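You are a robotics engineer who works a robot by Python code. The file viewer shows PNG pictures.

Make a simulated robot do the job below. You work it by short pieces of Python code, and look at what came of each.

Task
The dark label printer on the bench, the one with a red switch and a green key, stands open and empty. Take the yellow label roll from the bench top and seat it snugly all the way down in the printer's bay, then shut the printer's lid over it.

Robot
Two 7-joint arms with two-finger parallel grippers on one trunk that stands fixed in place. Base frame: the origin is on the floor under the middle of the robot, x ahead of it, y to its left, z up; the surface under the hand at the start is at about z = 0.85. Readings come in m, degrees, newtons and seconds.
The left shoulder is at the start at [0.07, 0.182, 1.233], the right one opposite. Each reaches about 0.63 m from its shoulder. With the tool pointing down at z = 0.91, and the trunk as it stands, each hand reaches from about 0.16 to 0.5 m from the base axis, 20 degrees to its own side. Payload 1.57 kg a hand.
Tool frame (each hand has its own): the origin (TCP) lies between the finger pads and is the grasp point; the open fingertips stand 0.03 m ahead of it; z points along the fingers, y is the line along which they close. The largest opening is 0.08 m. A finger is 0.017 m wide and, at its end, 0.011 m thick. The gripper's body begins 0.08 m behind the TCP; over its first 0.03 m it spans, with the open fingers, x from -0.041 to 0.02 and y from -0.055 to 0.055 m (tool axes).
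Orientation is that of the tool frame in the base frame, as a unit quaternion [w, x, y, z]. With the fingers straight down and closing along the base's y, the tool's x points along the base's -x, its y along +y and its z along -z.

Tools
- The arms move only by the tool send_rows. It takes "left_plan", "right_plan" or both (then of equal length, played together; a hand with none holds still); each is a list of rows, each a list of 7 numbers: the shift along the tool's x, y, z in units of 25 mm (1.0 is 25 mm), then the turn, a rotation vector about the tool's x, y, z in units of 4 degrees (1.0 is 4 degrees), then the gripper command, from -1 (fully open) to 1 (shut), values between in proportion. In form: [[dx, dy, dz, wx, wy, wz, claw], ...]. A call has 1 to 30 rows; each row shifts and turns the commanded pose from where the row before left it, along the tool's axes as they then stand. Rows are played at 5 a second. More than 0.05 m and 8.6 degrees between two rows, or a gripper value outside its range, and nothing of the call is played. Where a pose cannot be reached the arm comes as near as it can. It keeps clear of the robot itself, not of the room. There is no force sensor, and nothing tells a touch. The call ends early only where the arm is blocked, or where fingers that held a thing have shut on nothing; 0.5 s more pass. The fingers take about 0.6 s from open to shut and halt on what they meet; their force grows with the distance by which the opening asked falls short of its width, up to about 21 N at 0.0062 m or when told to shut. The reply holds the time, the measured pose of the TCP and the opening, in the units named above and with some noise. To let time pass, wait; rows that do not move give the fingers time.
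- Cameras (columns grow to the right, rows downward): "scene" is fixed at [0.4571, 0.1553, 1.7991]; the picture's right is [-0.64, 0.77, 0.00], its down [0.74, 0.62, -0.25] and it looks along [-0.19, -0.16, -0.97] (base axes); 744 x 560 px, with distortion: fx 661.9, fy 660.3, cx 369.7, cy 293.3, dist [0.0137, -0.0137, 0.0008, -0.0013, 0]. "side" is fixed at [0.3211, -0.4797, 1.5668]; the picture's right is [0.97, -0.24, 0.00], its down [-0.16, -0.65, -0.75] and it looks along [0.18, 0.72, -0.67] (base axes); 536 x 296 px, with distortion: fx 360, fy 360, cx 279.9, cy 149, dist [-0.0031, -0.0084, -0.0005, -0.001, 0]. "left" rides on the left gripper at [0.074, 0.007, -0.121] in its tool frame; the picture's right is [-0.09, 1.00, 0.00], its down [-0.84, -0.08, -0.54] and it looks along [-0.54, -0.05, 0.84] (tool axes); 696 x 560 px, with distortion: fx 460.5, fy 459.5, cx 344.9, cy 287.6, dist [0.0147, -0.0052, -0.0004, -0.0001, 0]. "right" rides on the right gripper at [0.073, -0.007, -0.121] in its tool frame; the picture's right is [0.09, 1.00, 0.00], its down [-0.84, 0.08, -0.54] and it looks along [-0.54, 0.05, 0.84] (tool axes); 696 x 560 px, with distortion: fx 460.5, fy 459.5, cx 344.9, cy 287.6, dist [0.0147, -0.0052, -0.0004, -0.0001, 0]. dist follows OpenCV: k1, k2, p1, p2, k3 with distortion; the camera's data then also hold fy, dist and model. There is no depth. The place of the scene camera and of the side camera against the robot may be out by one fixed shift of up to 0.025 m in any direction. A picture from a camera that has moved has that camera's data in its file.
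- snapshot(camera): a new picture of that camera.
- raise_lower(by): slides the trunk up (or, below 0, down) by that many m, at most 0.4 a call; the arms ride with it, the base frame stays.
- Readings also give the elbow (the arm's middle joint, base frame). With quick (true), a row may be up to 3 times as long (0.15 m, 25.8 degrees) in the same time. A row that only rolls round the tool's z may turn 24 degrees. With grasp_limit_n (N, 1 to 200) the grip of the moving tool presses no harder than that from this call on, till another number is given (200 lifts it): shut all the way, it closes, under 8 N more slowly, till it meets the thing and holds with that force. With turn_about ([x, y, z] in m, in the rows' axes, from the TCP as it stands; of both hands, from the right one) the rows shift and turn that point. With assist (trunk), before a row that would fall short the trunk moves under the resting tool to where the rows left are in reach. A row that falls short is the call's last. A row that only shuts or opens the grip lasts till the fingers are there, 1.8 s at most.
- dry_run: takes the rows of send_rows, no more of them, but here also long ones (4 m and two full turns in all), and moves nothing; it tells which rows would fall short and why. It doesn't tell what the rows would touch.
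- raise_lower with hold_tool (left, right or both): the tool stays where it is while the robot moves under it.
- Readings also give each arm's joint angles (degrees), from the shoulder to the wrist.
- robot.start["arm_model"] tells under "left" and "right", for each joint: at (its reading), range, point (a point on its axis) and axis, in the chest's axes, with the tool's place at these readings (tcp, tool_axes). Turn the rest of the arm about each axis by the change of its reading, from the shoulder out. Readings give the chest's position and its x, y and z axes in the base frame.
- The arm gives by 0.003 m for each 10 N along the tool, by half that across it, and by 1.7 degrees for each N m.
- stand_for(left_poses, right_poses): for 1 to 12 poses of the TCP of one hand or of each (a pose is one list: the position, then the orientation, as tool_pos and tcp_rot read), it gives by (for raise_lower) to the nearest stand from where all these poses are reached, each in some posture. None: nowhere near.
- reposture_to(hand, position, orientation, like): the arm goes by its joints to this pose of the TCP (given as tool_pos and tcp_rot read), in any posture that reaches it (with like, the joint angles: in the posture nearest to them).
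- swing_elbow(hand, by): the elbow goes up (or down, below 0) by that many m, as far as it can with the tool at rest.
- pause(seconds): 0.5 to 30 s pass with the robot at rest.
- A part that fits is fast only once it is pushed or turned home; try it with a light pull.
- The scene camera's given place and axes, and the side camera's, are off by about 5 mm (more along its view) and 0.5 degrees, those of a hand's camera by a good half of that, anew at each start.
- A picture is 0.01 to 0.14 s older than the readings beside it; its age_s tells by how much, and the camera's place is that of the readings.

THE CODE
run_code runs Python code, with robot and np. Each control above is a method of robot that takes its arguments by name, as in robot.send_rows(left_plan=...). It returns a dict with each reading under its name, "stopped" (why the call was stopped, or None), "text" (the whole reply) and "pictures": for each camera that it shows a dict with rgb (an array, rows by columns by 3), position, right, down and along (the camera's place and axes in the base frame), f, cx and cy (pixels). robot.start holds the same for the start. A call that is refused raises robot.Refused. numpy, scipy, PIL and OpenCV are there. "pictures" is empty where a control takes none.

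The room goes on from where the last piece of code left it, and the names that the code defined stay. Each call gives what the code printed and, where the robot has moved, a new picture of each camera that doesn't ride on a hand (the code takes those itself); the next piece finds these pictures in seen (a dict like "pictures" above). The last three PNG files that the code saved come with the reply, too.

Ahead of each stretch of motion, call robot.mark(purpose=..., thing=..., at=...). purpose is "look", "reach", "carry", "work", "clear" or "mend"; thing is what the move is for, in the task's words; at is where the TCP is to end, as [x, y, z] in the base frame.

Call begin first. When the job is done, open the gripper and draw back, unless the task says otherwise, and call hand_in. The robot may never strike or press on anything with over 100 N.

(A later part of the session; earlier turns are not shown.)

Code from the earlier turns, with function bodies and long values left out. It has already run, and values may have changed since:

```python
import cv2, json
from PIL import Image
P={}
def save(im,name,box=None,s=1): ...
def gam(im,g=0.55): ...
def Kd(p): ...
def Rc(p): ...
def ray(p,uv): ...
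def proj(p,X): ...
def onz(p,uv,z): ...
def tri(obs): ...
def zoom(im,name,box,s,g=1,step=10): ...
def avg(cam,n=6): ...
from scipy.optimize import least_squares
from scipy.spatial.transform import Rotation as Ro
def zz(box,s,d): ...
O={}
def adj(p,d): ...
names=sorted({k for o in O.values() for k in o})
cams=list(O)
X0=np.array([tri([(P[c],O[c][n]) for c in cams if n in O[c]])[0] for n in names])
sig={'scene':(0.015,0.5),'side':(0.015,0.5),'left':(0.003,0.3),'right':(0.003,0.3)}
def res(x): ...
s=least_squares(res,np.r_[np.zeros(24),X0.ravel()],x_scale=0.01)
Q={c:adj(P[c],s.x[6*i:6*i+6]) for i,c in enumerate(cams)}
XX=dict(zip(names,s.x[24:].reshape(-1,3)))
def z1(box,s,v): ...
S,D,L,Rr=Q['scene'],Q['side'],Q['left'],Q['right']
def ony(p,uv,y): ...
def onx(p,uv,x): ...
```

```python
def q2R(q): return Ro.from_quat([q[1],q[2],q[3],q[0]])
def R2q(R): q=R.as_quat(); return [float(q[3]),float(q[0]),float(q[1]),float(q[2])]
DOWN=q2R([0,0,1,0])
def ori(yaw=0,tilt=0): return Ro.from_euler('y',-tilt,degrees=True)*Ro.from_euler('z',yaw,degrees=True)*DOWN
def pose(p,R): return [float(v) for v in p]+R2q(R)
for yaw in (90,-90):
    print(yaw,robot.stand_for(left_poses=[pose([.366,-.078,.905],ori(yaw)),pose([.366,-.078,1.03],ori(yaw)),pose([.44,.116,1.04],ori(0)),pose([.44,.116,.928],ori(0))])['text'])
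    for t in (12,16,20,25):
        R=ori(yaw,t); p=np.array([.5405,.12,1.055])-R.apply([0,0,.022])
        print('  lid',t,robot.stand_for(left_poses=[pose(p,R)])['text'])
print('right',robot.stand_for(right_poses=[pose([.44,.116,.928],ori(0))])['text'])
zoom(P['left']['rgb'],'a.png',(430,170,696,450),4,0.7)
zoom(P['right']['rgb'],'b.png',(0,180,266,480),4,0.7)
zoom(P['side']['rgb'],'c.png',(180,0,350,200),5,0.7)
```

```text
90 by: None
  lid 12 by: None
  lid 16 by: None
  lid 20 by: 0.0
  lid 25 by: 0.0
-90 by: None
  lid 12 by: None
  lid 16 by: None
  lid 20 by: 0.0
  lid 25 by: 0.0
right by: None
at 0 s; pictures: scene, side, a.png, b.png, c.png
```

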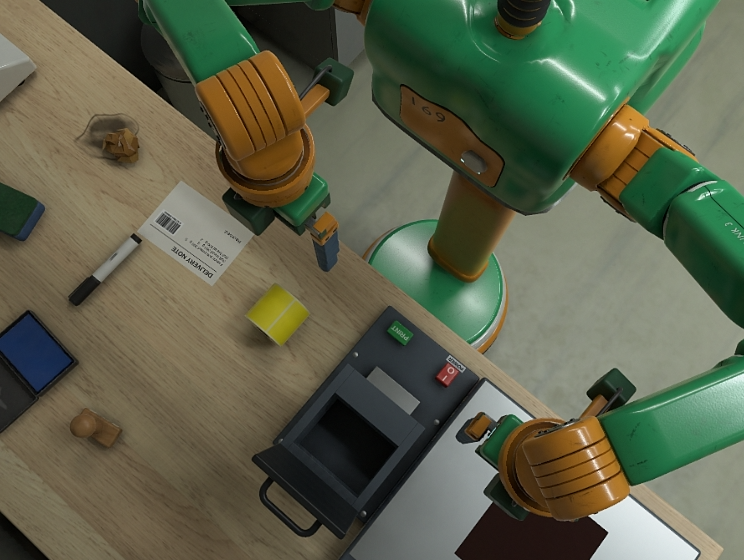

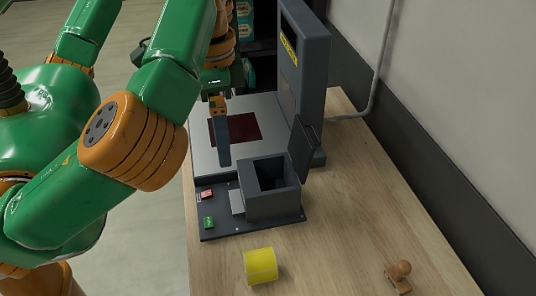

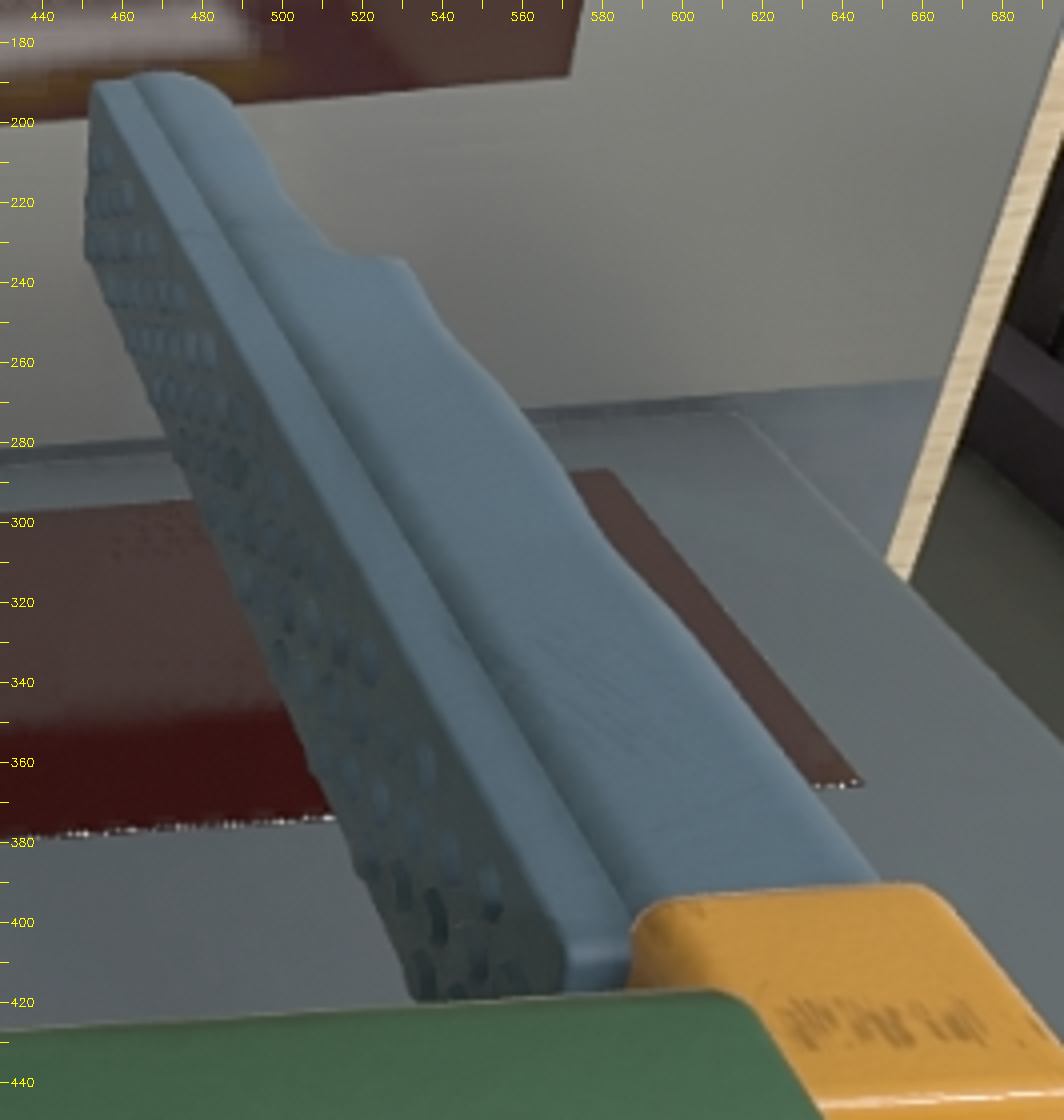

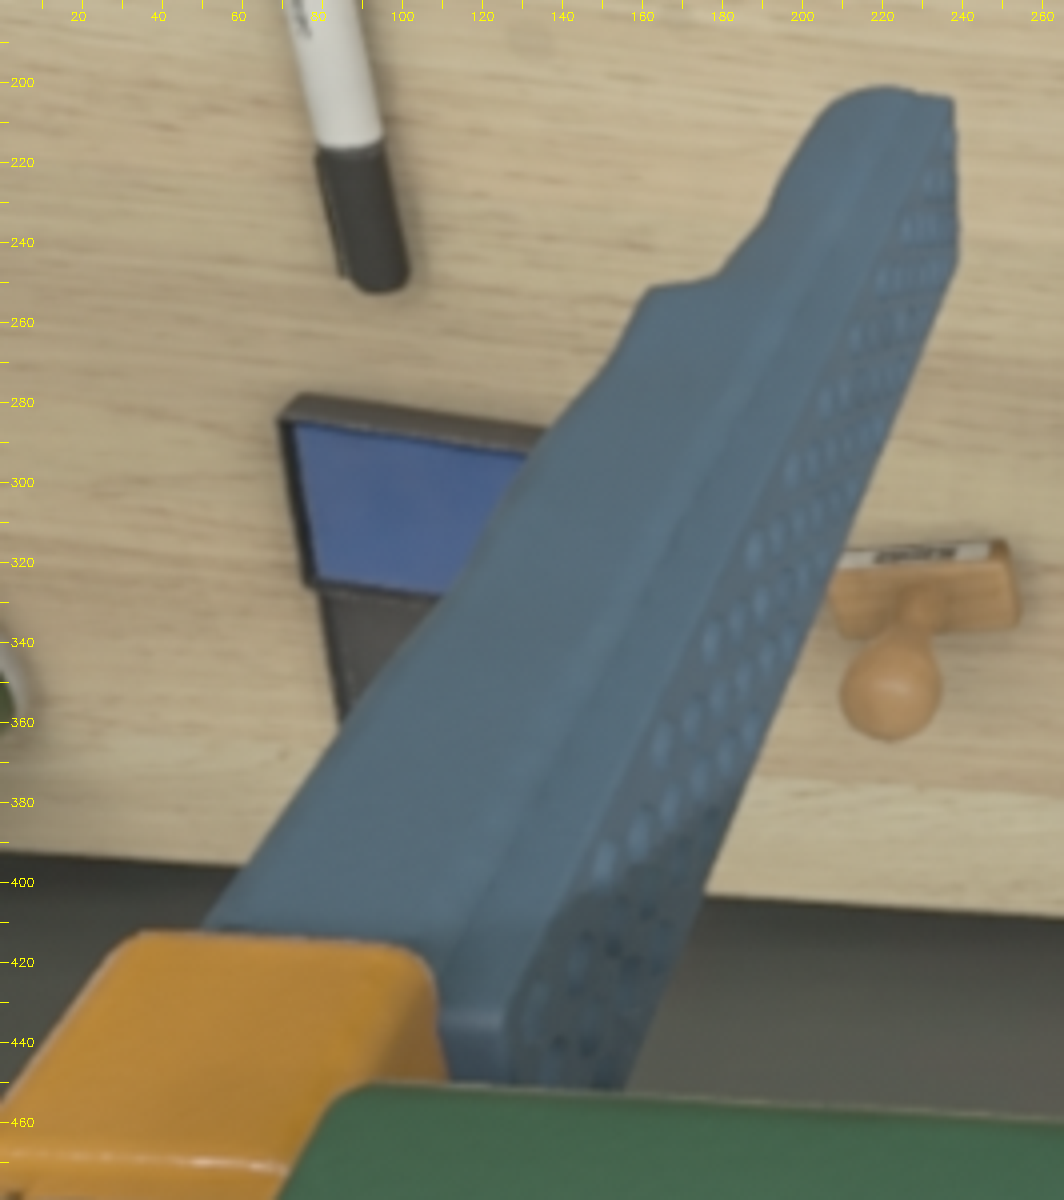

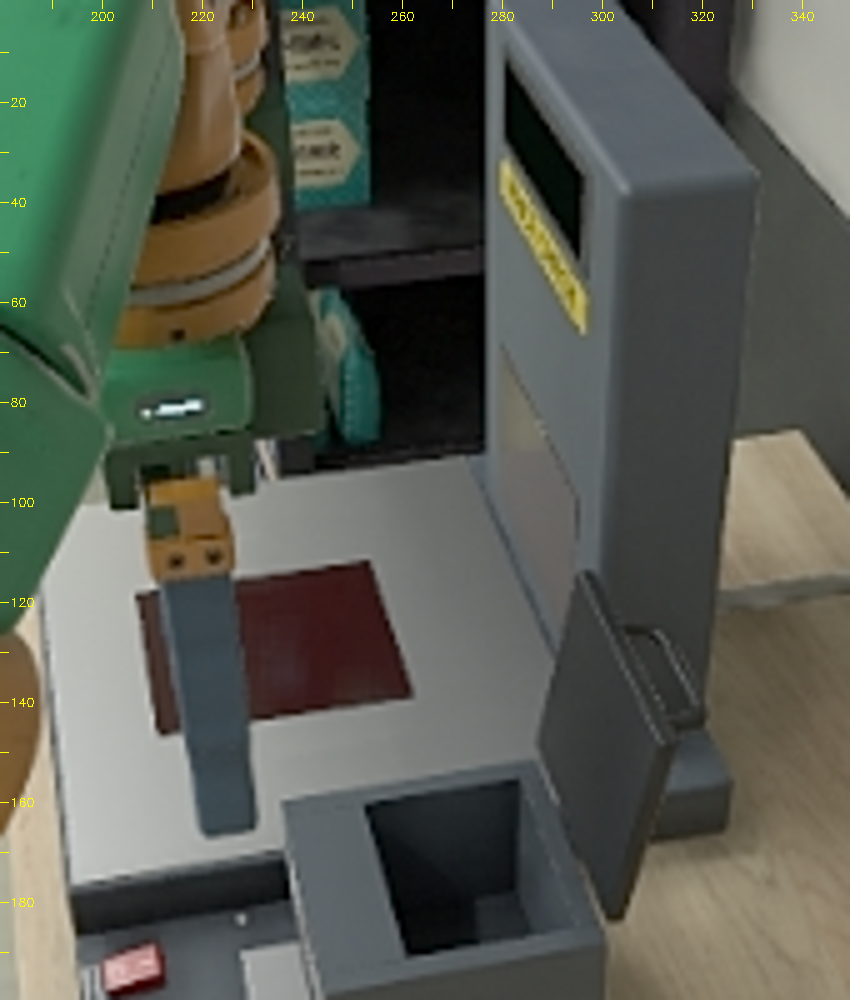

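```python
st=robot.start
def toolcam(p,pos,q):
    R=q2R(q); o=dict(p); o['position']=R.inv().apply(np.array(p['position'])-np.array(pos))
    for k in ['right','down','along']: o[k]=R.inv().apply(p[k])
    return o
LT=toolcam(P['left'],st['left_tool_pos'],st['left_tcp_rot'])
print(LT['position'],LT['along'])
for v in [(93,83),(565,950),(170,72),(232,100),(285,200),(335,250),(403,260),(445,328),(510,400),(600,530),(700,640),(880,882),(945,900),(1060,1045)]:
    print(v,np.round(onx(LT,z1((430,170),4,v),0.0085),4))
print(np.round(onx(LT,z1((430,170),4,(85,255)),-0.0085),4))
for nm,p,R in [('g',[.366,-.078,.905],ori(90)),('g',[.366,-.078,.905],ori(-90)),('up',[.366,-.078,1.03],ori(90)),('over',[.44,.116,1.04],ori(0)),('in',[.44,.116,.928],ori(0))]:
    print(nm,robot.stand_for(left_poses=[pose(p,R)])['text'],robot.stand_for(right_poses=[pose(p,R)])['text'])
for lean in (10,15,20,25,30):
  for yaw in (90,-90):
    R=Ro.from_euler('x',-lean,degrees=True)*ori(yaw)
    p=np.array([.366,-.078,.886])-R.apply([0,0,.02])
    print(lean,yaw,np.round(R.apply([0,0,1]),2),robot.stand_for(left_poses=[pose(p,R)])['text'])
```

```text
[ 0.07287611  0.00855402 -0.12064598] [-0.53791745 -0.04922258  0.84157742]
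(93, 83) [0.0085 0.0422 0.0405]
(565, 950) [ 0.0085  0.0422 -0.0641]
(170, 72) [0.0085 0.0494 0.0416]
(232, 100) [0.0085 0.053  0.0338]
(285, 200) [0.0085 0.0518 0.0128]
(335, 250) [0.0085 0.0529 0.0036]
(403, 260) [0.0085 0.057  0.0012]
(445, 328) [ 0.0085  0.0564 -0.0092]
(510, 400) [ 0.0085  0.057  -0.019 ]
(600, 530) [ 0.0085  0.0565 -0.0336]
(700, 640) [ 0.0085  0.0573 -0.0439]
(880, 882) [ 0.0085  0.057  -0.0613]
(945, 900) [ 0.0085  0.059  -0.0626]
(1060, 1045) [ 0.0085  0.059  -0.0705]
[-0.0085  0.0419  0.0396]
g by: None by: 0.0
g by: None by: 0.0
up by: None by: 0.0
over by: 0.0 by: None
in by: -0.1 by: None
10 90 [-0.   -0.17 -0.98] by: 0.0
10 -90 [ 0.   -0.17 -0.98] by: 0.0
15 90 [ 0.   -0.26 -0.97] by: 0.0
15 -90 [ 0.   -0.26 -0.97] by: 0.0
20 90 [ 0.   -0.34 -0.94] by: -0.1
20 -90 [-0.   -0.34 -0.94] by: -0.1
25 90 [ 0.   -0.42 -0.91] by: -0.1
25 -90 [ 0.   -0.42 -0.91] by: -0.1
30 90 [ 0.   -0.5  -0.87] by: -0.1
30 -90 [ 0.   -0.5  -0.87] by: -0.1
at 0 s; pictures: scene, side
```

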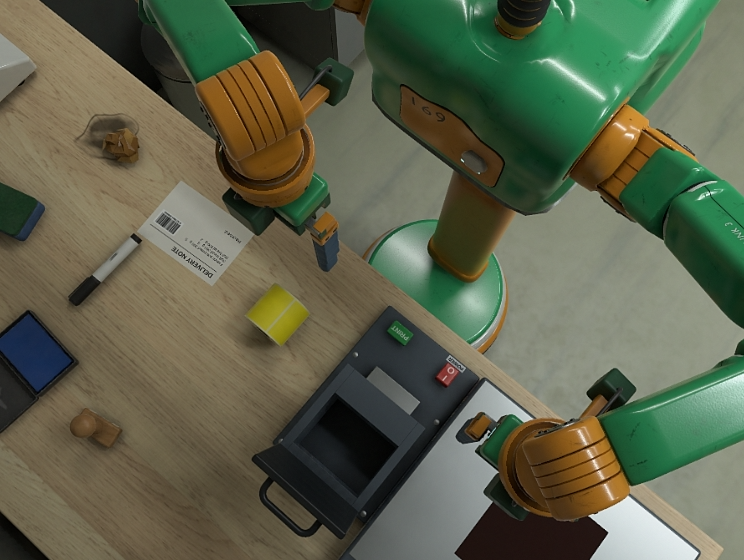

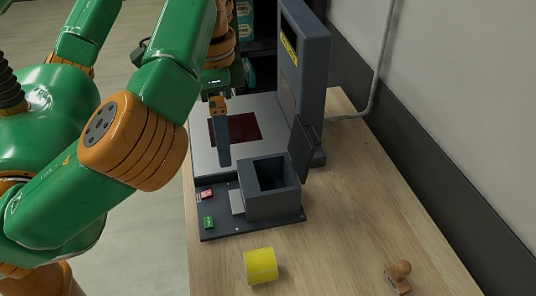

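```python
from scipy.spatial.transform import Slerp
def oy(yaw,tilt): return Ro.from_euler('z',yaw,degrees=True)*Ro.from_euler('y',-tilt,degrees=True)*DOWN
def claw(w): return float(np.clip(1-2*w/0.08,-1,1))
def rows(p0,R0,path):
    out=[];p=np.array(p0,float);R=R0
    for pp,RR,g in path:
        d=R.inv().apply(np.array(pp)-p)/0.025; w=(R.inv()*RR).as_rotvec(degrees=True)/4
        out.append([float(v) for v in np.r_[d,w,g]]); p=np.array(pp,float);R=RR
    return out
def ease(n): t=np.arange(1,n+1)/n; return 0.5-0.5*np.cos(np.pi*t)
def bez(pts,s):
    pts=[np.array(p,float) for p in pts]
    while len(pts)>1: pts=[a*(1-s)+b*s for a,b in zip(pts[:-1],pts[1:])]
    return pts[0]
def seg(pts,R0,R1,n,g0,g1=None,rr=(0,1)):
    sl=Slerp([0,1],Ro.concatenate([R0,R1])); g1=g0 if g1 is None else g1
    return [(bez(pts,s),sl(float(np.clip((s-rr[0])/(rr[1]-rr[0]),0,1))),g0+(g1-g0)*s) for s in ease(n)]
def mx(r): r=np.array(r); return len(r),np.round(np.linalg.norm(r[:,:3],axis=1).max()*.025,3),np.round(np.linalg.norm(r[:,3:6],axis=1).max()*4,1)
def cur(r,h='left'): return np.array(r[h+'_tool_pos']),q2R(r[h+'_tcp_rot'])
pl,Rl=cur(st);pr,Rr0=cur(st,'right')
C=np.array([.366,-.078,.886])
for yaw in(-90,90):
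    Rg=oy(yaw,15 if yaw<0 else -15); zg=Rg.apply([0,0,1]); pg=C-zg*0.012; ppre=C-zg*0.095
    Rb=oy(0,10); B=np.array([.44,.1163,.909]); pb=B-Rb.apply([0,0,.012])
    A=seg([pl,[.35,.08,1.17],ppre-zg*0.12,ppre],Rl,Rg,18,-1)
    coarse=A[1::2]+seg([ppre,pg],Rg,Rg,2,-1)+seg([pg,pg+[0,0,.17],[.40,.03,1.06],pb+[0,0,.11]],Rg,Rb,12,-1,rr=(.15,1))+seg([pb+[0,0,.11],pb],Rb,Rb,4,-1)
    print(yaw,mx(rows(pl,Rl,A)),robot.dry_run(left_plan=rows(pl,Rl,coarse),right_plan=rows(pr,Rr0,seg([pr,[.33,-.2,1.23],[.27,-.33,1.2]],Rr0,Rr0,6,-1))+[[0]*6+[-1]]*(len(coarse)-6))['text'])
```

```text
-90 (18, np.float64(0.033), np.float64(7.9)) left hand would fall short: row 4, 5, 6, 7, 8, 9, 10, 11, 12, 13, 14, 15, 16, 17, 18, 19, 20, 21, 22, 23, 24, 25, 26, 27 (row 4: joint 1, 2 at its end (1 is at the shoulder); short by 0.013 m and 2.0 degrees; another posture of the arm reaches the last pose; with assist the robot looks for a place from which the rows are in reach)
right hand would fall short: row 6, 7, 8, 9, 10, 11, 12, 13, 14, 15, 16, 17, 18, 19, 20, 21, 22, 23, 24, 25, 26, 27 (row 6: joint 1, 6 at its end (1 is at the shoulder); short by 0.007 m and 0.0 degrees; another posture of the arm reaches the last pose; with assist the robot looks for a place from which the rows are in reach)
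90 (18, np.float64(0.033), np.float64(7.9)) left hand would fall short: row 4, 5, 6, 7, 8, 9, 10, 11, 12, 13, 14, 15, 16, 17, 18, 19, 20, 21, 22, 23, 24, 25, 26, 27 (row 4: joint 1, 2 at its end (1 is at the shoulder); short by 0.033 m and 7.0 degrees; another posture of the arm reaches the last pose; with assist the robot looks for a place from which the rows are in reach)
right hand would fall short: row 6, 7, 8, 9, 10, 11, 12, 13, 14, 15, 16, 17, 18, 19, 20, 21, 22, 23, 24, 25, 26, 27 (row 6: joint 1, 6 at its end (1 is at the shoulder); short by 0.007 m and 0.0 degrees; another posture of the arm reaches the last pose; with assist the robot looks for a place from which the rows are in reach)
at 0 s; pictures: scene, side
```

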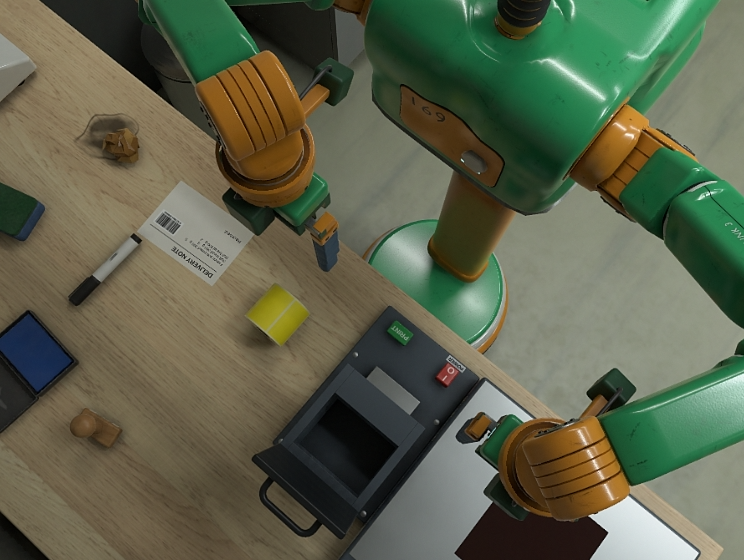

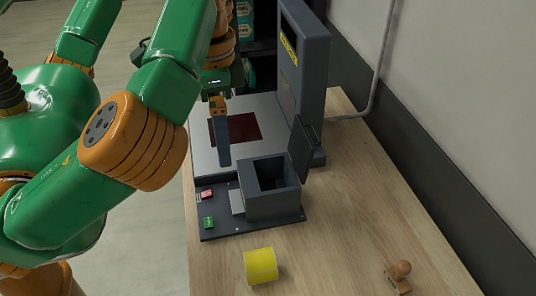

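```python
AM=st['arm_model']
CH=np.array(st['chest position']); CA=np.array(st['chest axes']).T
def fk(h,q,ch=None,full=False):
    m=AM[h]; R=np.eye(3);t=np.zeros(3);pts=[]
    ch=CH if ch is None else ch
    for i in range(7):
        a=np.array(m['axis'][i]);a/=np.linalg.norm(a);p=np.array(m['point'][i])
        pts.append(ch+CA@(R@p+t))
        Ri=Ro.from_rotvec(a*np.radians(q[i]-m['at'][i])).as_matrix()
        t=t+R@(p-Ri@p);R=R@Ri
    P_=ch+CA@(R@np.array(m['tcp'])+t); RR=Ro.from_matrix(CA@R@np.array(m['tool_axes']).T)
    return (P_,RR,pts) if full else (P_,RR)
print(fk('left',AM['left']['at'])[0],fk('right',AM['right']['at'])[0])
def ik(h,p,R,q0,ch=None,w=0.002,wm=0.004):
    rg=np.array(AM[h]['range']);mid=rg.mean(1);hw=(rg[:,1]-rg[:,0])/2
    def f(q):
        P_,RR=fk(h,q,ch); return np.r_[(P_-p)*10,(RR*R.inv()).as_rotvec()*2,w*np.radians(q-q0),wm*((q-mid)/hw)**4*3]
    s=least_squares(f,np.clip(q0,rg[:,0]+.1,rg[:,1]-.1),bounds=(rg[:,0],rg[:,1]))
    return s.x,np.linalg.norm(s.fun[:3])/10
rng=np.random.default_rng(0)
rg=np.array(AM['left']['range'])
for yaw,lean in((-90,15),(-90,22),(90,-18)):
    Rg=oy(yaw,lean); zg=Rg.apply([0,0,1]); pg=C-zg*0.012
    sols=[]
    for i in range(14):
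        q,e=ik('left',pg,Rg,rng.uniform(rg[:,0],rg[:,1]),w=0)
        if e<0.001 and not any(np.abs(q-s_).max()<10 for s_ in sols): sols.append(q)
    print(yaw,lean)
    for q in sols: print('  ',np.round(q),np.round(fk('left',q,full=True)[2][3],3))
```

```text
[0.35868142 0.25026402 1.16642516] [ 0.32299324 -0.04596302  1.23261454]
-90 15
   [  61.   -2.  -81.   63. -114.   72.  152.] [0.261 0.151 1.128]
   [ 64.  -2. -87.  63.  72. -68. -26.] [0.266 0.152 1.138]
-90 22
   [ 61.   4. -83.  69.  72. -64. -29.] [0.262 0.176 1.126]
   [  55.    3.  -75.   69. -115.   69.  149.] [0.254 0.173 1.112]
90 -18
   [ 50.  -3. -64.  66.  53. -79. 146.] [0.243 0.152 1.1  ]
   [  67.    1.  -92.   66. -103.   62.  -26.] [0.27  0.163 1.145]
at 0 s; pictures: none, as the robot has not moved
```

```python
q0=np.array(AM['left']['at'])
Rg=oy(-90,18); zg=Rg.apply([0,0,1]); pg=C-zg*0.012
for back in (0.11,0.16):
    ppre=C-zg*back
    qpre,e=ik('left',ppre,Rg,np.array([85,10,-90,72,75,-85,-26.]))
    print(back,np.round(ppre,3),np.round(qpre),e)
    for s_ in np.linspace(0,1,11):
        p_,R_,pts=fk('left',q0+(qpre-q0)*s_,full=True); print('   ',np.round(p_,3),np.round(R_.apply([0,0,1]),2),'elbow',np.round(pts[3],3),'wrist',np.round(pts[5],3))
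q=qpre
for nm,p,R in [('g',pg,Rg),('up',pg+[0,0,.13],Rg),('over',pb+[0,0,.11],Rb),('in',pb,Rb),('over',pb+[0,0,.15],Rb)]:
    q,e=ik('left',p,R,q); print(nm,np.round(q),round(e,4),np.round(fk('left',q,full=True)[2][3],3))
for yaw in(-90,90):
    qq=q
    for bar,t in(([.52,.12,1.11],22),([.5405,.12,1.055],20),([.49,.12,1.066],20),([.42,.12,1.04],25),([.39,.12,.99],30)):
        R=ori(yaw,t); qq,e=ik('left',np.array(bar)-R.apply([0,0,.022]),R,qq); print(yaw,bar,np.round(qq),round(e,4))
for tgt in ([.30,-.30,1.17],[.29,-.27,1.16],[.31,-.25,1.18]):
    print(tgt,robot.dry_run(right_plan=rows(pr,Rr0,seg([pr,tgt],Rr0,Rr0,10,-1)))['text'])
```

```text
0.11 [ 0.366 -0.044  0.991] [ 80.  12. -88.  85.  86. -72. -18.] 4.023926788447336e-07
    [0.359 0.25  1.166] [ 0.  0. -1.] elbow [0.173 0.331 1.356] wrist [0.358 0.25  1.376]
    [0.35  0.317 1.159] [ 0.08 -0.06 -0.99] elbow [0.135 0.363 1.338] wrist [0.333 0.33  1.368]
    [0.335 0.358 1.129] [ 0.14 -0.15 -0.98] elbow [0.106 0.386 1.304] wrist [0.306 0.39  1.335]
    [0.327 0.367 1.084] [ 0.17 -0.27 -0.95] elbow [0.092 0.398 1.26 ] wrist [0.292 0.424 1.283]
    [0.332 0.341 1.036] [ 0.17 -0.41 -0.9 ] elbow [0.096 0.399 1.214] wrist [0.297 0.426 1.224]
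    [0.348 0.286 0.997] [ 0.13 -0.52 -0.84] elbow [0.117 0.388 1.173] wrist [0.32  0.396 1.174]
    [0.366 0.212 0.977] [ 0.06 -0.6  -0.8 ] elbow [0.152 0.366 1.145] wrist [0.353 0.339 1.144]
    [0.378 0.132 0.973] [-0.02 -0.62 -0.78] elbow [0.193 0.334 1.134] wrist [0.383 0.262 1.137]
    [0.379 0.056 0.979] [-0.08 -0.57 -0.81] elbow [0.233 0.296 1.14 ] wrist [0.397 0.177 1.15 ]
    [ 0.372 -0.004  0.987] [-0.09 -0.46 -0.88] elbow [0.266 0.252 1.163] wrist [0.391 0.093 1.172]
    [ 0.366 -0.044  0.991] [ 0.   -0.31 -0.95] elbow [0.285 0.207 1.196] wrist [0.366 0.021 1.19 ]
0.16 [ 0.366 -0.029  1.038] [ 89.  17. -88.  89.  95. -75. -18.] 3.657158800720047e-07
    [0.359 0.25  1.166] [ 0.  0. -1.] elbow [0.173 0.331 1.356] wrist [0.358 0.25  1.376]
    [0.349 0.313 1.164] [ 0.09 -0.07 -0.99] elbow [0.134 0.362 1.34 ] wrist [0.331 0.327 1.372]
    [0.335 0.35  1.14 ] [ 0.15 -0.17 -0.97] elbow [0.104 0.385 1.308] wrist [0.304 0.385 1.344]
    [0.329 0.356 1.102] [ 0.19 -0.3  -0.94] elbow [0.09  0.398 1.266] wrist [0.29  0.419 1.298]
    [0.337 0.33  1.062] [ 0.2  -0.44 -0.88] elbow [0.096 0.399 1.222] wrist [0.296 0.422 1.246]
    [0.355 0.276 1.033] [ 0.16 -0.56 -0.81] elbow [0.118 0.39  1.184] wrist [0.32  0.394 1.203]
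    [0.374 0.206 1.02 ] [ 0.09 -0.64 -0.76] elbow [0.155 0.371 1.16 ] wrist [0.354 0.34  1.18 ]
    [0.384 0.129 1.022] [ 0.   -0.66 -0.75] elbow [0.197 0.342 1.153] wrist [0.384 0.268 1.179]
    [0.383 0.058 1.031] [-0.07 -0.61 -0.79] elbow [0.237 0.306 1.165] wrist [0.398 0.186 1.197]
    [0.373 0.004 1.037] [-0.08 -0.49 -0.87] elbow [0.269 0.266 1.193] wrist [0.391 0.106 1.22 ]
    [ 0.366 -0.029  1.038] [ 0.   -0.31 -0.95] elbow [0.285 0.222 1.231] wrist [0.366 0.036 1.238]
g [ 64.   1. -87.  66.  73. -65. -26.] 0.0 [0.267 0.163 1.137]
up [ 87.   5. -88.  79.  92. -74. -17.] 0.0 [0.289 0.178 1.223]
over [ 96.  30. -97.  86.  87. -80.  57.] 0.0 [0.27 0.27 1.25]
in [ 73.  27. -91.  78.  69. -73.  55.] 0.0 [0.266 0.26  1.173]
over [103.  29. -98.  84.  94. -84.  55.] 0.0 [0.267 0.268 1.275]
-90 [0.52, 0.12, 1.11] [107.  21. -95.  64.  89. -82. -47.] 0.0
-90 [0.5405, 0.12, 1.055] [ 96.  16. -91.  51.  82. -78. -54.] 0.0
-90 [0.49, 0.12, 1.066] [102.  28. -95.  80.  85. -80. -37.] 0.0
-90 [0.42, 0.12, 1.04] [101.  41. -98. 116.  73. -79. -12.] 0.0
-90 [0.39, 0.12, 0.99] [  88.   44. -100.  130.   51.  -82.    1.] 0.0
90 [0.52, 0.12, 1.11] [107.  21. -95.  64.  89. -82. 133.] 0.0
90 [0.5405, 0.12, 1.055] [ 96.  16. -90.  51.  81. -79. 126.] 0.0
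90 [0.49, 0.12, 1.066] [101.  28. -93.  80.  83. -81. 143.] 0.0
90 [0.42, 0.12, 1.04] [ 84.  40. -78. 116.  65. -92. 163.] 0.0
90 [0.39, 0.12, 0.99] [  49.   38.  -58.  130.   38. -104.  159.] 0.0
[0.3, -0.3, 1.17] every row is in reach
[0.29, -0.27, 1.16] every row is in reach
[0.31, -0.25, 1.18] every row is in reach
at 0 s; pictures: scene, side
```

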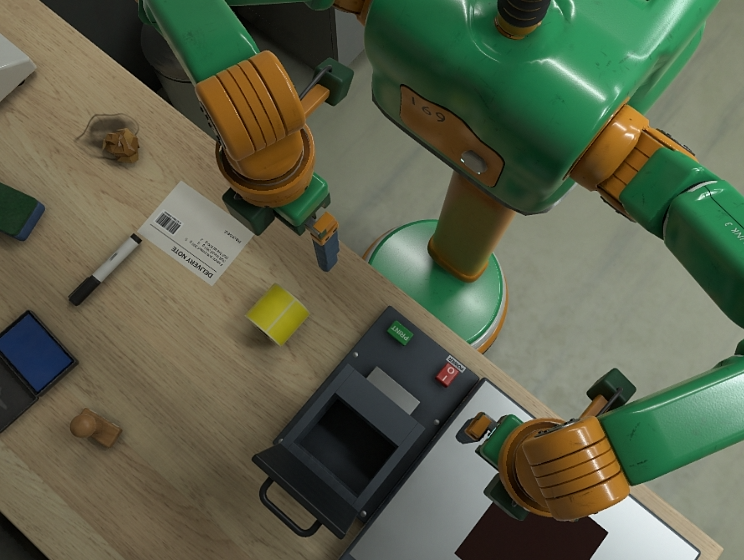

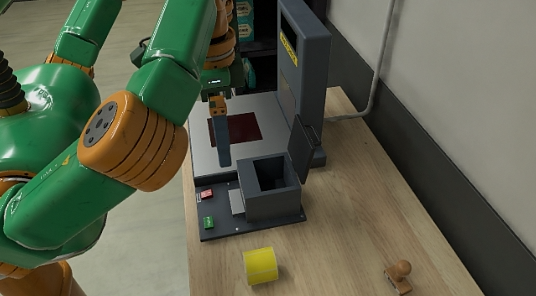

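```python
for tgt in ([.24,-.27,1.08],[.25,-.25,1.10],[.23,-.30,1.10],[.25,-.26,1.05]):
    path=seg([pr,[.31,-.18,1.18],tgt],Rr0,Rr0,11,-1)
    q=np.array(AM['right']['at'])
    for p_,R_,g in path: q,e=ik('right',p_,R_,q)
    print(tgt,mx(rows(pr,Rr0,path)),robot.dry_run(right_plan=rows(pr,Rr0,path))['text'],np.round(q),np.round(fk('right',q,full=True)[2][3],3))
    print('   side px',np.round(proj(D,[np.array(tgt)+[.07,0,.14],np.array(tgt)+[.04,0,.25]])))
```

```text
[0.24, -0.27, 1.08] (11, np.float64(0.041), np.float64(0.0)) every row is in reach [  98.   89.  -79.  136.  -76.  103. -132.] [ 0.094 -0.4    1.24 ]
   side px [[235. 272.]
 [190. 213.]]
[0.25, -0.25, 1.1] (11, np.float64(0.037), np.float64(0.0)) every row is in reach [ 121.   81.  -98.  133.  -71.  103. -126.] [ 0.119 -0.395  1.258]
   side px [[240. 244.]
 [197. 177.]]
[0.23, -0.3, 1.1] (11, np.float64(0.043), np.float64(0.0)) every row is in reach [  31.  113.  -19.  131.  -66.   87. -149.] [ 0.047 -0.386  1.311]
   side px [[228. 292.]
 [175. 230.]]
[0.25, -0.26, 1.05] (11, np.float64(0.042), np.float64(0.0)) every row is in reach [  96.   86.  -87.  136.  -83.   96. -130.] [ 0.105 -0.399  1.237]
   side px [[245. 276.]
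 [206. 223.]]
at 0 s; pictures: scene, side
```

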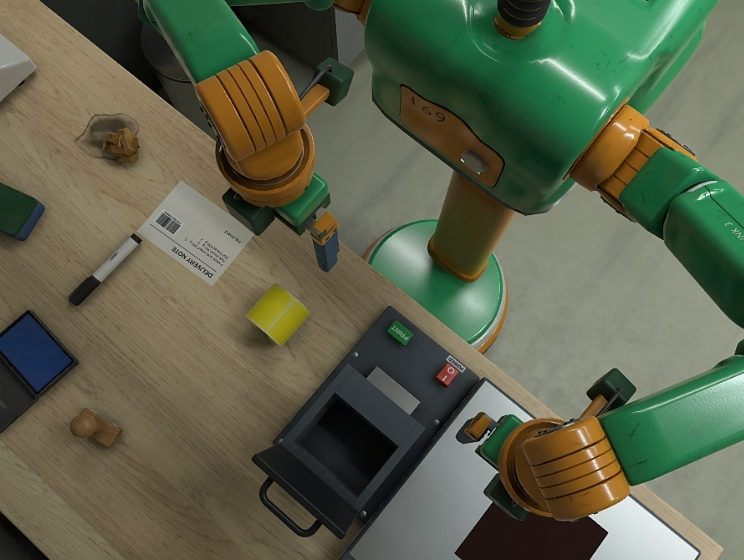

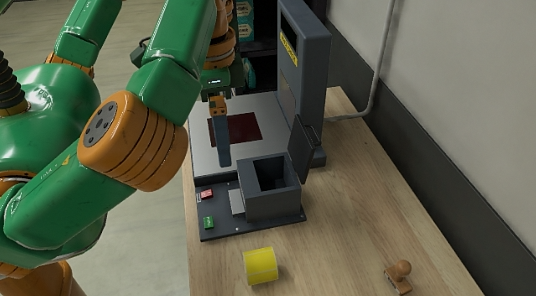

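```python
tgt=[.25,-.26,1.10]
robot.mark(purpose='clear',thing='space above the yellow label roll',at=tgt)
r=robot.send_rows(right_plan=rows(pr,Rr0,seg([pr,[.31,-.18,1.18],tgt],Rr0,Rr0,11,-1)))
print(r['text'])
if r['stopped'] is None:
    ppre=C-zg*0.175
    qpre,e=ik('left',ppre,Rg,np.array([88,15,-88,88,95,-76,-18.]))
    robot.mark(purpose='reach',thing='yellow label roll',at=[float(v) for v in pg])
    r=robot.reposture_to(hand='left',position=[float(v) for v in ppre],orientation=R2q(Rg),like=[float(v) for v in qpre])
    print(ppre,R2q(Rg)); print(r['text'])
    L1=avg('left'); r1=r; save(L1['rgb'],'l.png')
    R1=avg('right'); save(R1['rgb'],'r.png')
```

```text
clock: 3.3
left_tool_pos: [0.3619, 0.2506, 1.167]
left_tcp_rot: [0.0, 0.001, 1.0, 0.0]
left_width: 0.0801
left_joint angles: [-34.5, 133.1, 45.4, 89.2, 124.3, -92.2, 28.5]
left_elbow: [0.175, 0.3301, 1.3558]
right_tool_pos: [0.25, -0.2613, 1.0989]
right_tcp_rot: [-0.002, 0.0, 1.0, -0.001]
right_width: 0.0805
right_joint angles: [123.4, 84.3, -100.5, 133.2, -71.7, 104.2, -129.1]
right_elbow: [0.1071, -0.3964, 1.253]
right joints allow a turn about the tool's z of: [300.0, -40.0]
trunk travel left (down, up): [-0.87, 0.07]
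chest position: [0.0024, 0.0005, 1.2318]
chest axes: [[1.0, 0.0, -0.0019], [0.0, 1.0, 0.0002], [0.0019, -0.0002, 1.0]]
[ 0.366      -0.02392203  1.05243489] [0.11061587104123716, 0.6984011233337103, 0.6984011233337104, -0.11061587104123714]
clock: 7.4
left_tool_pos: [0.3658, -0.0225, 1.0517]
left_tcp_rot: [0.111, 0.699, 0.698, -0.11]
left_width: 0.0801
left_joint angles: [90.4, 18.1, -85.3, 91.5, 95.5, -77.5, -16.9]
left_elbow: [0.284, 0.2315, 1.2376]
right_tool_pos: [0.2491, -0.2611, 1.0986]
right_tcp_rot: [-0.002, 0.0, 1.0, 0.0]
right_width: 0.0805
right_joint angles: [123.4, 84.4, -100.4, 133.4, -71.7, 104.3, -129.0]
right_elbow: [0.1065, -0.3943, 1.2518]
trunk travel left (down, up): [-0.87, 0.07]
chest position: [0.0036, -0.0019, 1.2327]
chest axes: [[1.0, 0.0, -0.0023], [0.0, 1.0, 0.0014], [0.0023, -0.0014, 1.0]]
at 7 s; pictures: scene, side, l.png, r.png
```

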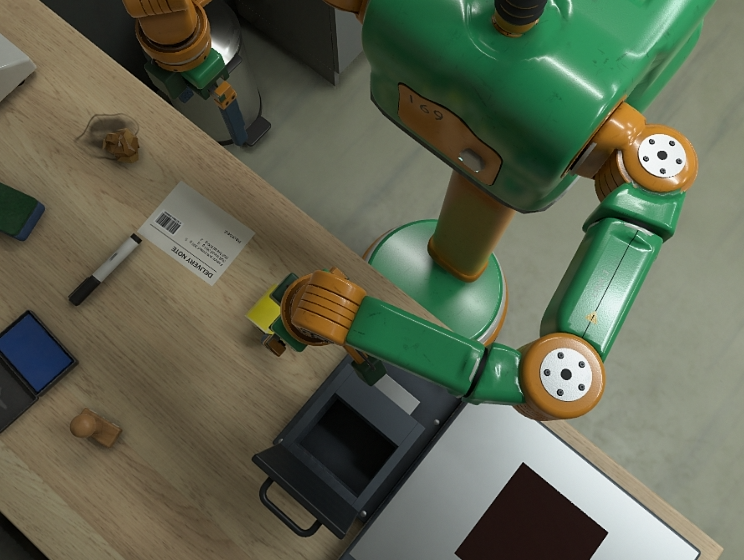

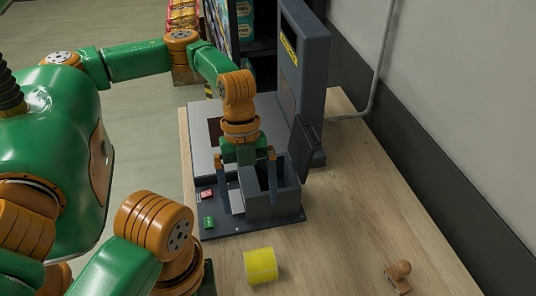

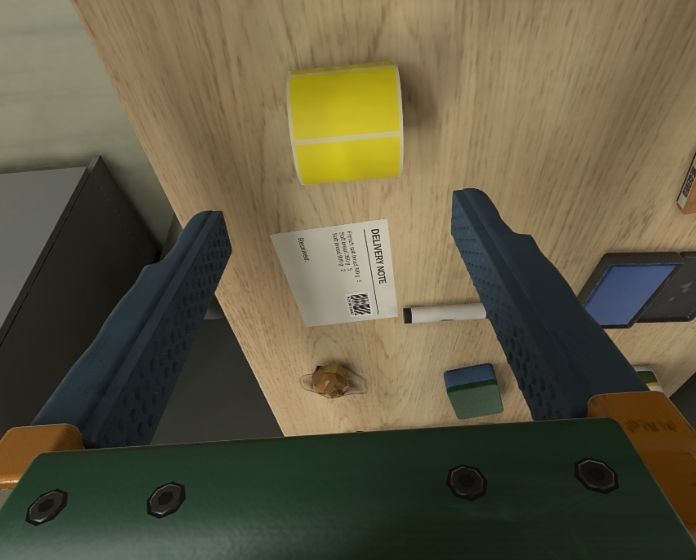

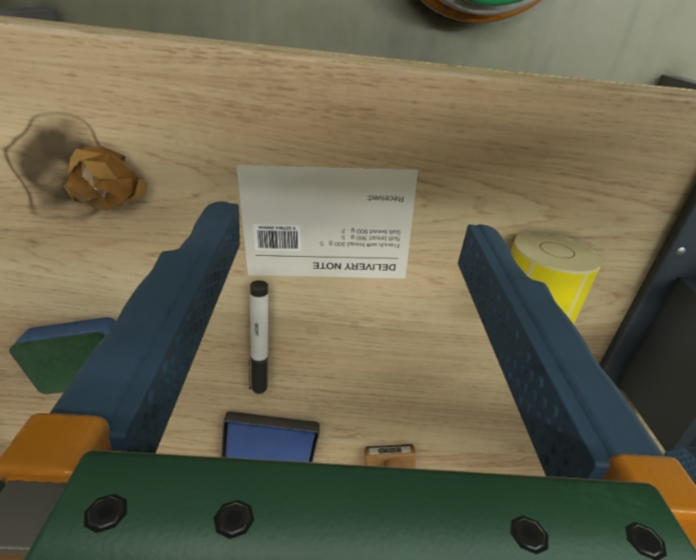

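```python
zoom(L1['rgb'],'a.png',(260,50,420,340),4,1)
zoom(R1['rgb'],'b.png',(225,150,435,290),5,1)
a=Image.new('RGB',(1000,1350))
zoom(P['right']['rgb'],'t.png',(15,5,215,145),5,1); a.paste(Image.open('t.png'),(0,0))
zoom(P['scene']['rgb'],'t.png',(125,170,275,295),5,1); a.paste(Image.open('t.png'),(0,710))
import os; os.remove('t.png'); a.save('c.png')
```

```text
at 7 s; pictures: a.png, b.png, c.png
```

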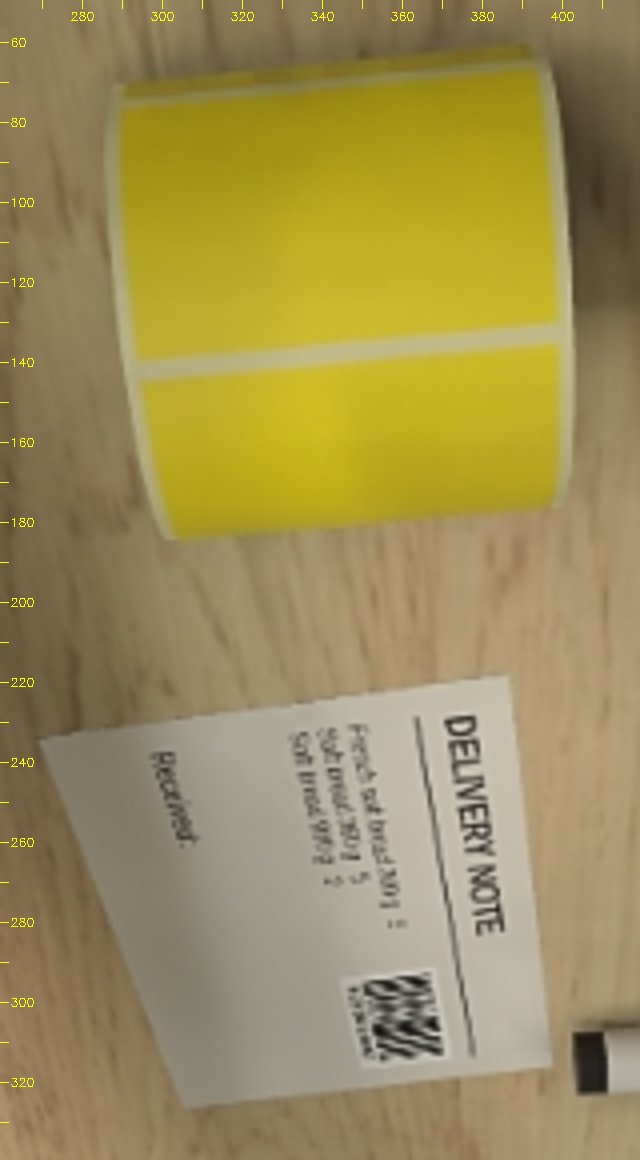

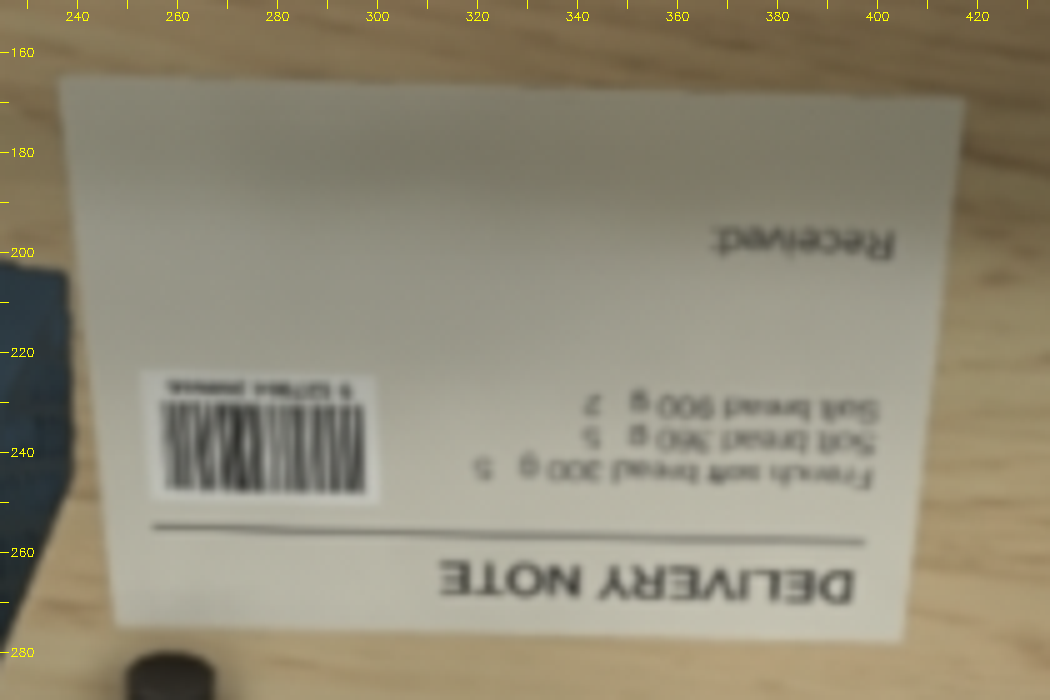

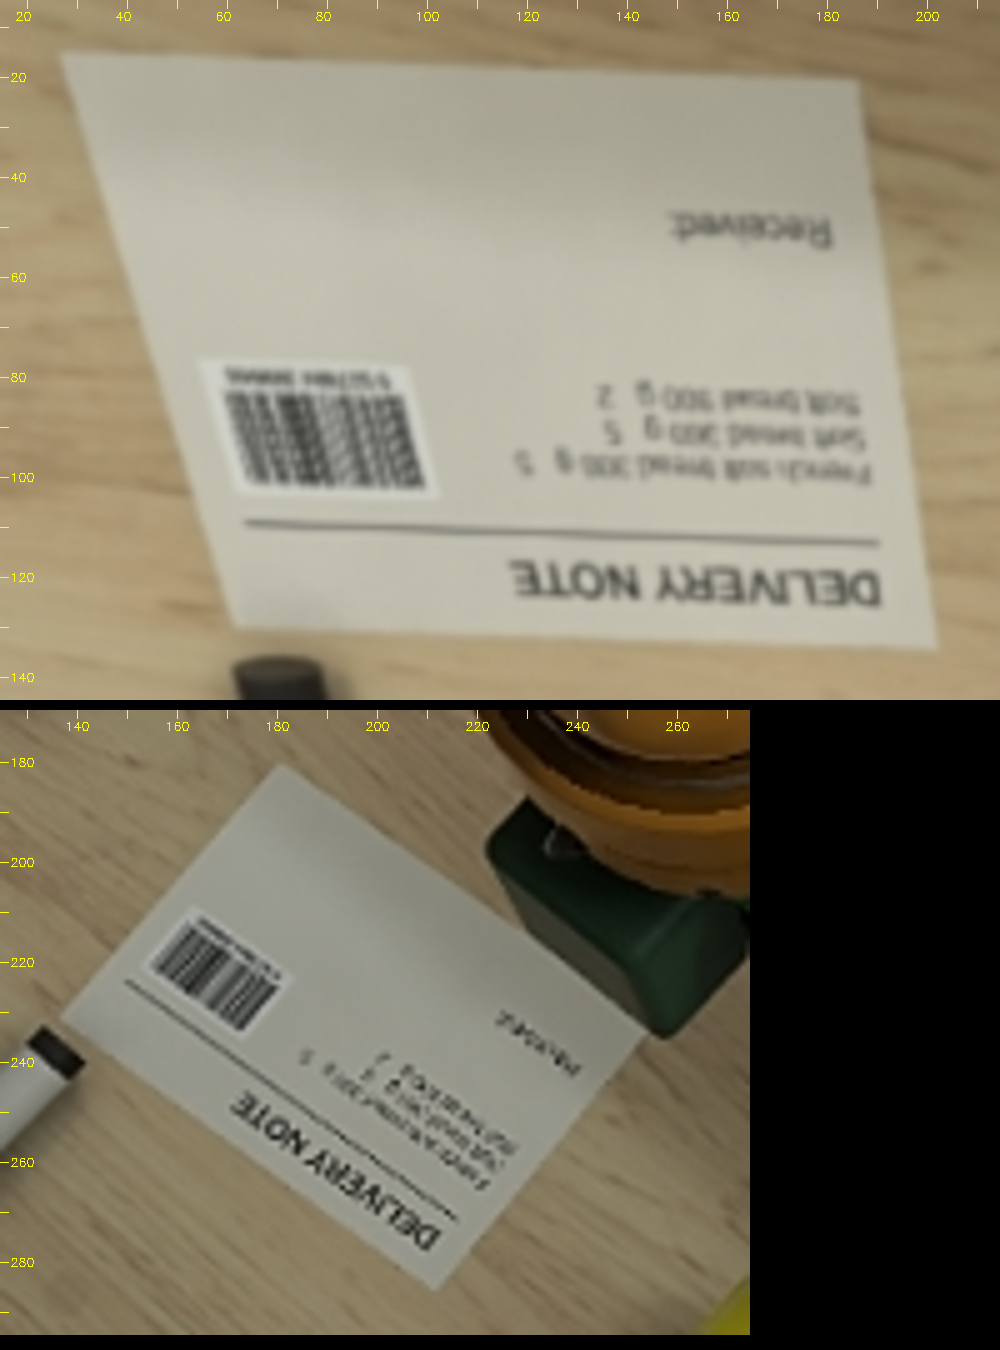

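```python
V=[]  # views: (camname, pic, toolR or None, obs)
O['scene'].update(zz((125,170),5,dict(pFR=(281,763-710),pBR=(60,1020-710),pBL=(436,1291-710))))
O['scene'].update(zz((235,272),10,dict(kF=(612,268),kB=(305,612))))
O['side'].update(zz((235,238),15,dict(kF=(118,272),kB=(575,178))))
O['right'].update(zz((250,70),8,dict(kF=(558,245),kB=(523,805))))
O['right'].update(zz((15,5),5,dict(pFR=(59,52),pFL=(860,80),pBL=(938,649),pBR=(234,627))))
V=[('scene',P['scene'],None,O['scene']),('side',P['side'],None,O['side']),('left',P['left'],Rl,O['left']),('right',P['right'],Rr0,O['right']),
('left',L1,cur(r1)[1],zz((260,50),4,dict(pFL=(39,740),pBL=(508,675),pBR=(551,1066),pFR=(186,1108),kF=(121,372),kB=(575,331)))),
('right',R1,cur(r1,'right')[1],zz((225,150),5,dict(pFR=(58,75),pFL=(965,98),pBL=(903,641),pBR=(115,626))))]
RT=toolcam(P['right'],st['right_tool_pos'],st['right_tcp_rot'])
LT['position']=np.array([.074,.007,-.121]);RT['position']=np.array([.073,-.007,-.121])
FO={'left':[(452.75,190.25),(221.5,210.2),(450.75,233.25),(231.8,251.2)],'right':[(468.8,223.8),(238,204),(458.8,261.2),(239.25,245)]}
def adjv(p,Rt,d): return adj(p,d if Rt is None else np.r_[Rt.apply(d[:3]),Rt.apply(d[3:])])
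def bundle():
    names=sorted({k for v in V for k in v[3]}); names=[n for n in names if sum(n in v[3] for v in V)>1]
    X0=np.array([tri([(v[1],v[3][n]) for v in V if n in v[3]])[0] for n in names]); nv=len(V)
    def res(x):
        r=[];X=x[27+6*nv:].reshape(-1,3);d={c:x[6*i:6*i+6] for i,c in enumerate(cams)}
        for c in cams: r+=list(d[c][:3]/sig[c][0])+list(d[c][3:]/np.radians(sig[c][1]))
        w,h,zt=x[24:27]; r+=[(w-.0085)/.001,(h-.04)/.0007,(zt-.03)/.003]
        for c,T in(('left',LT),('right',RT)):
            r+=list((proj(adj(T,d[c]),[[w,h,zt],[w,-h,zt],[-w,h,zt],[-w,-h,zt]])-FO[c]).ravel()/1.5)
        for j,(c,p,Rt,o) in enumerate(V):
            e=x[27+6*j:33+6*j]; r+=list(e[:3]/.0005)+list(e[3:]/.001)
            q=adj(adjv(p,Rt,d[c]),e); ns=[n for n in o if n in names]
            r+=list((proj(q,X[[names.index(n) for n in ns]])-[o[n] for n in ns]).ravel()/0.4)
        return np.array(r)
    s=least_squares(res,np.r_[np.zeros(24),.0085,.04,.03,np.zeros(6*nv),X0.ravel()],x_scale=0.01)
    print(s.cost,s.x[24:27]); d={c:s.x[6*i:6*i+6] for i,c in enumerate(cams)}
    for c in cams: print(c,np.round(d[c][:3],4),np.round(np.degrees(d[c][3:]),2))
    XX=dict(zip(names,s.x[27+6*nv:].reshape(-1,3)))
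    for n in names: print(n,np.round(XX[n],4))
    return d,XX
DD,XX=bundle()
Lq=adjv(L1,cur(r1)[1],DD['left'])
# roll circle from tangents
S=adj(P['scene'],DD['scene']);D=adj(P['side'],DD['side']);Rr=adjv(P['right'],Rr0,DD['right']);L=adjv(P['left'],Rl,DD['left'])
tg=[(Lq,z1((260,50),4,(330,63))),(Lq,z1((260,50),4,(365,525))),(S,z1((235,272),10,(246,268))),(S,z1((235,272),10,(606,582))),(D,z1((235,238),15,(330,160))),(D,z1((235,238),15,(428,668))),(Rr,z1((250,70),8,(172,430))),(Rr,z1((250,70),8,(735,480)))]
def f(x):
    out=[]
    for p,uv in tg:
        o,v=ray(p,uv);v2=v[1:]/np.linalg.norm(v[1:]);dd=x[:2]-o[1:]; out.append(abs(dd[0]*v2[1]-dd[1]*v2[0])-x[2])
    return out
s=least_squares(f,[-.078,.886,.035]);print(s.x,np.round(s.fun,4))
```

```text
28.302560230242428 [0.00816998 0.04101057 0.03078632]
scene [-0.0084 -0.0047  0.0141] [ 0.4   0.17 -0.07]
left [-0.0039  0.0012 -0.0019] [-0.23 -0.06 -0.06]
right [ 0.0018 -0.0033  0.0006] [-0.01 -0.14 -0.24]
side [-0.0135  0.0001  0.0109] [-0.39 -0.52 -0.07]
iBL [0.4853 0.1688 0.9519]
iBR [0.486  0.0635 0.9506]
iFL [0.4044 0.1686 0.9512]
iFR [0.4044 0.063  0.9518]
kB [ 0.4023 -0.0684  0.9135]
kF [ 0.3373 -0.0682  0.9135]
oBL [0.4971 0.1804 0.9513]
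oBR [0.4966 0.0516 0.9519]
oFL [0.3653 0.1804 0.9507]
oFR [0.3647 0.0508 0.9512]
pBL [ 0.3968 -0.1934  0.8479]
pBR [ 0.4071 -0.3417  0.8479]
pFL [ 0.2918 -0.2005  0.8478]
pFR [ 0.3022 -0.3493  0.8474]
sBL [0.4999 0.1906 0.8594]
sBR [0.4993 0.0393 0.862 ]
sFL [0.3391 0.1908 0.8593]
sFR [0.3387 0.0402 0.8598]
tL [0.3335 0.1557 0.8719]
tR [0.3337 0.0754 0.8717]
[-0.07982144  0.8828037   0.03458774] [ 0.0001 -0.0005  0.0003 -0.001   0.0005  0.0004 -0.0003  0.0005]
at 7 s; pictures: none, as the robot has not moved
```

```python
C=np.array([.3695,-.080,.8825]); pg=C-zg*0.012
p0,R0=cur(r1)
path=seg([p0,pg-zg*0.09,pg],R0,Rg,10,-1,rr=(0,.5))
rw=rows(p0,R0,path); print(mx(rw),robot.dry_run(left_plan=rw)['text'])
robot.mark(purpose='reach',thing='yellow label roll',at=[float(v) for v in pg])
r=robot.send_rows(left_plan=rw)
def show(r): print(r['stopped'],r['left_tool_pos'],r['left_tcp_rot'],r['left_width'],r['left_joint angles'],r['chest position'])
show(r);print(pg)
L2=avg('left',3); save(L2['rgb'],'l.png'); r2=r
```

```text
(10, np.float64(0.026), np.float64(0.0)) every row is in reach
None [0.3701, -0.0782, 0.8956] [0.109, 0.699, 0.698, -0.11] 0.0801 [69.0, -0.5, -96.6, 63.4, 81.4, -58.9, -25.8] [0.0025, -0.0024, 1.2328]
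[ 0.3695     -0.0762918   0.89391268]
at 10 s; pictures: scene, side, l.png
```

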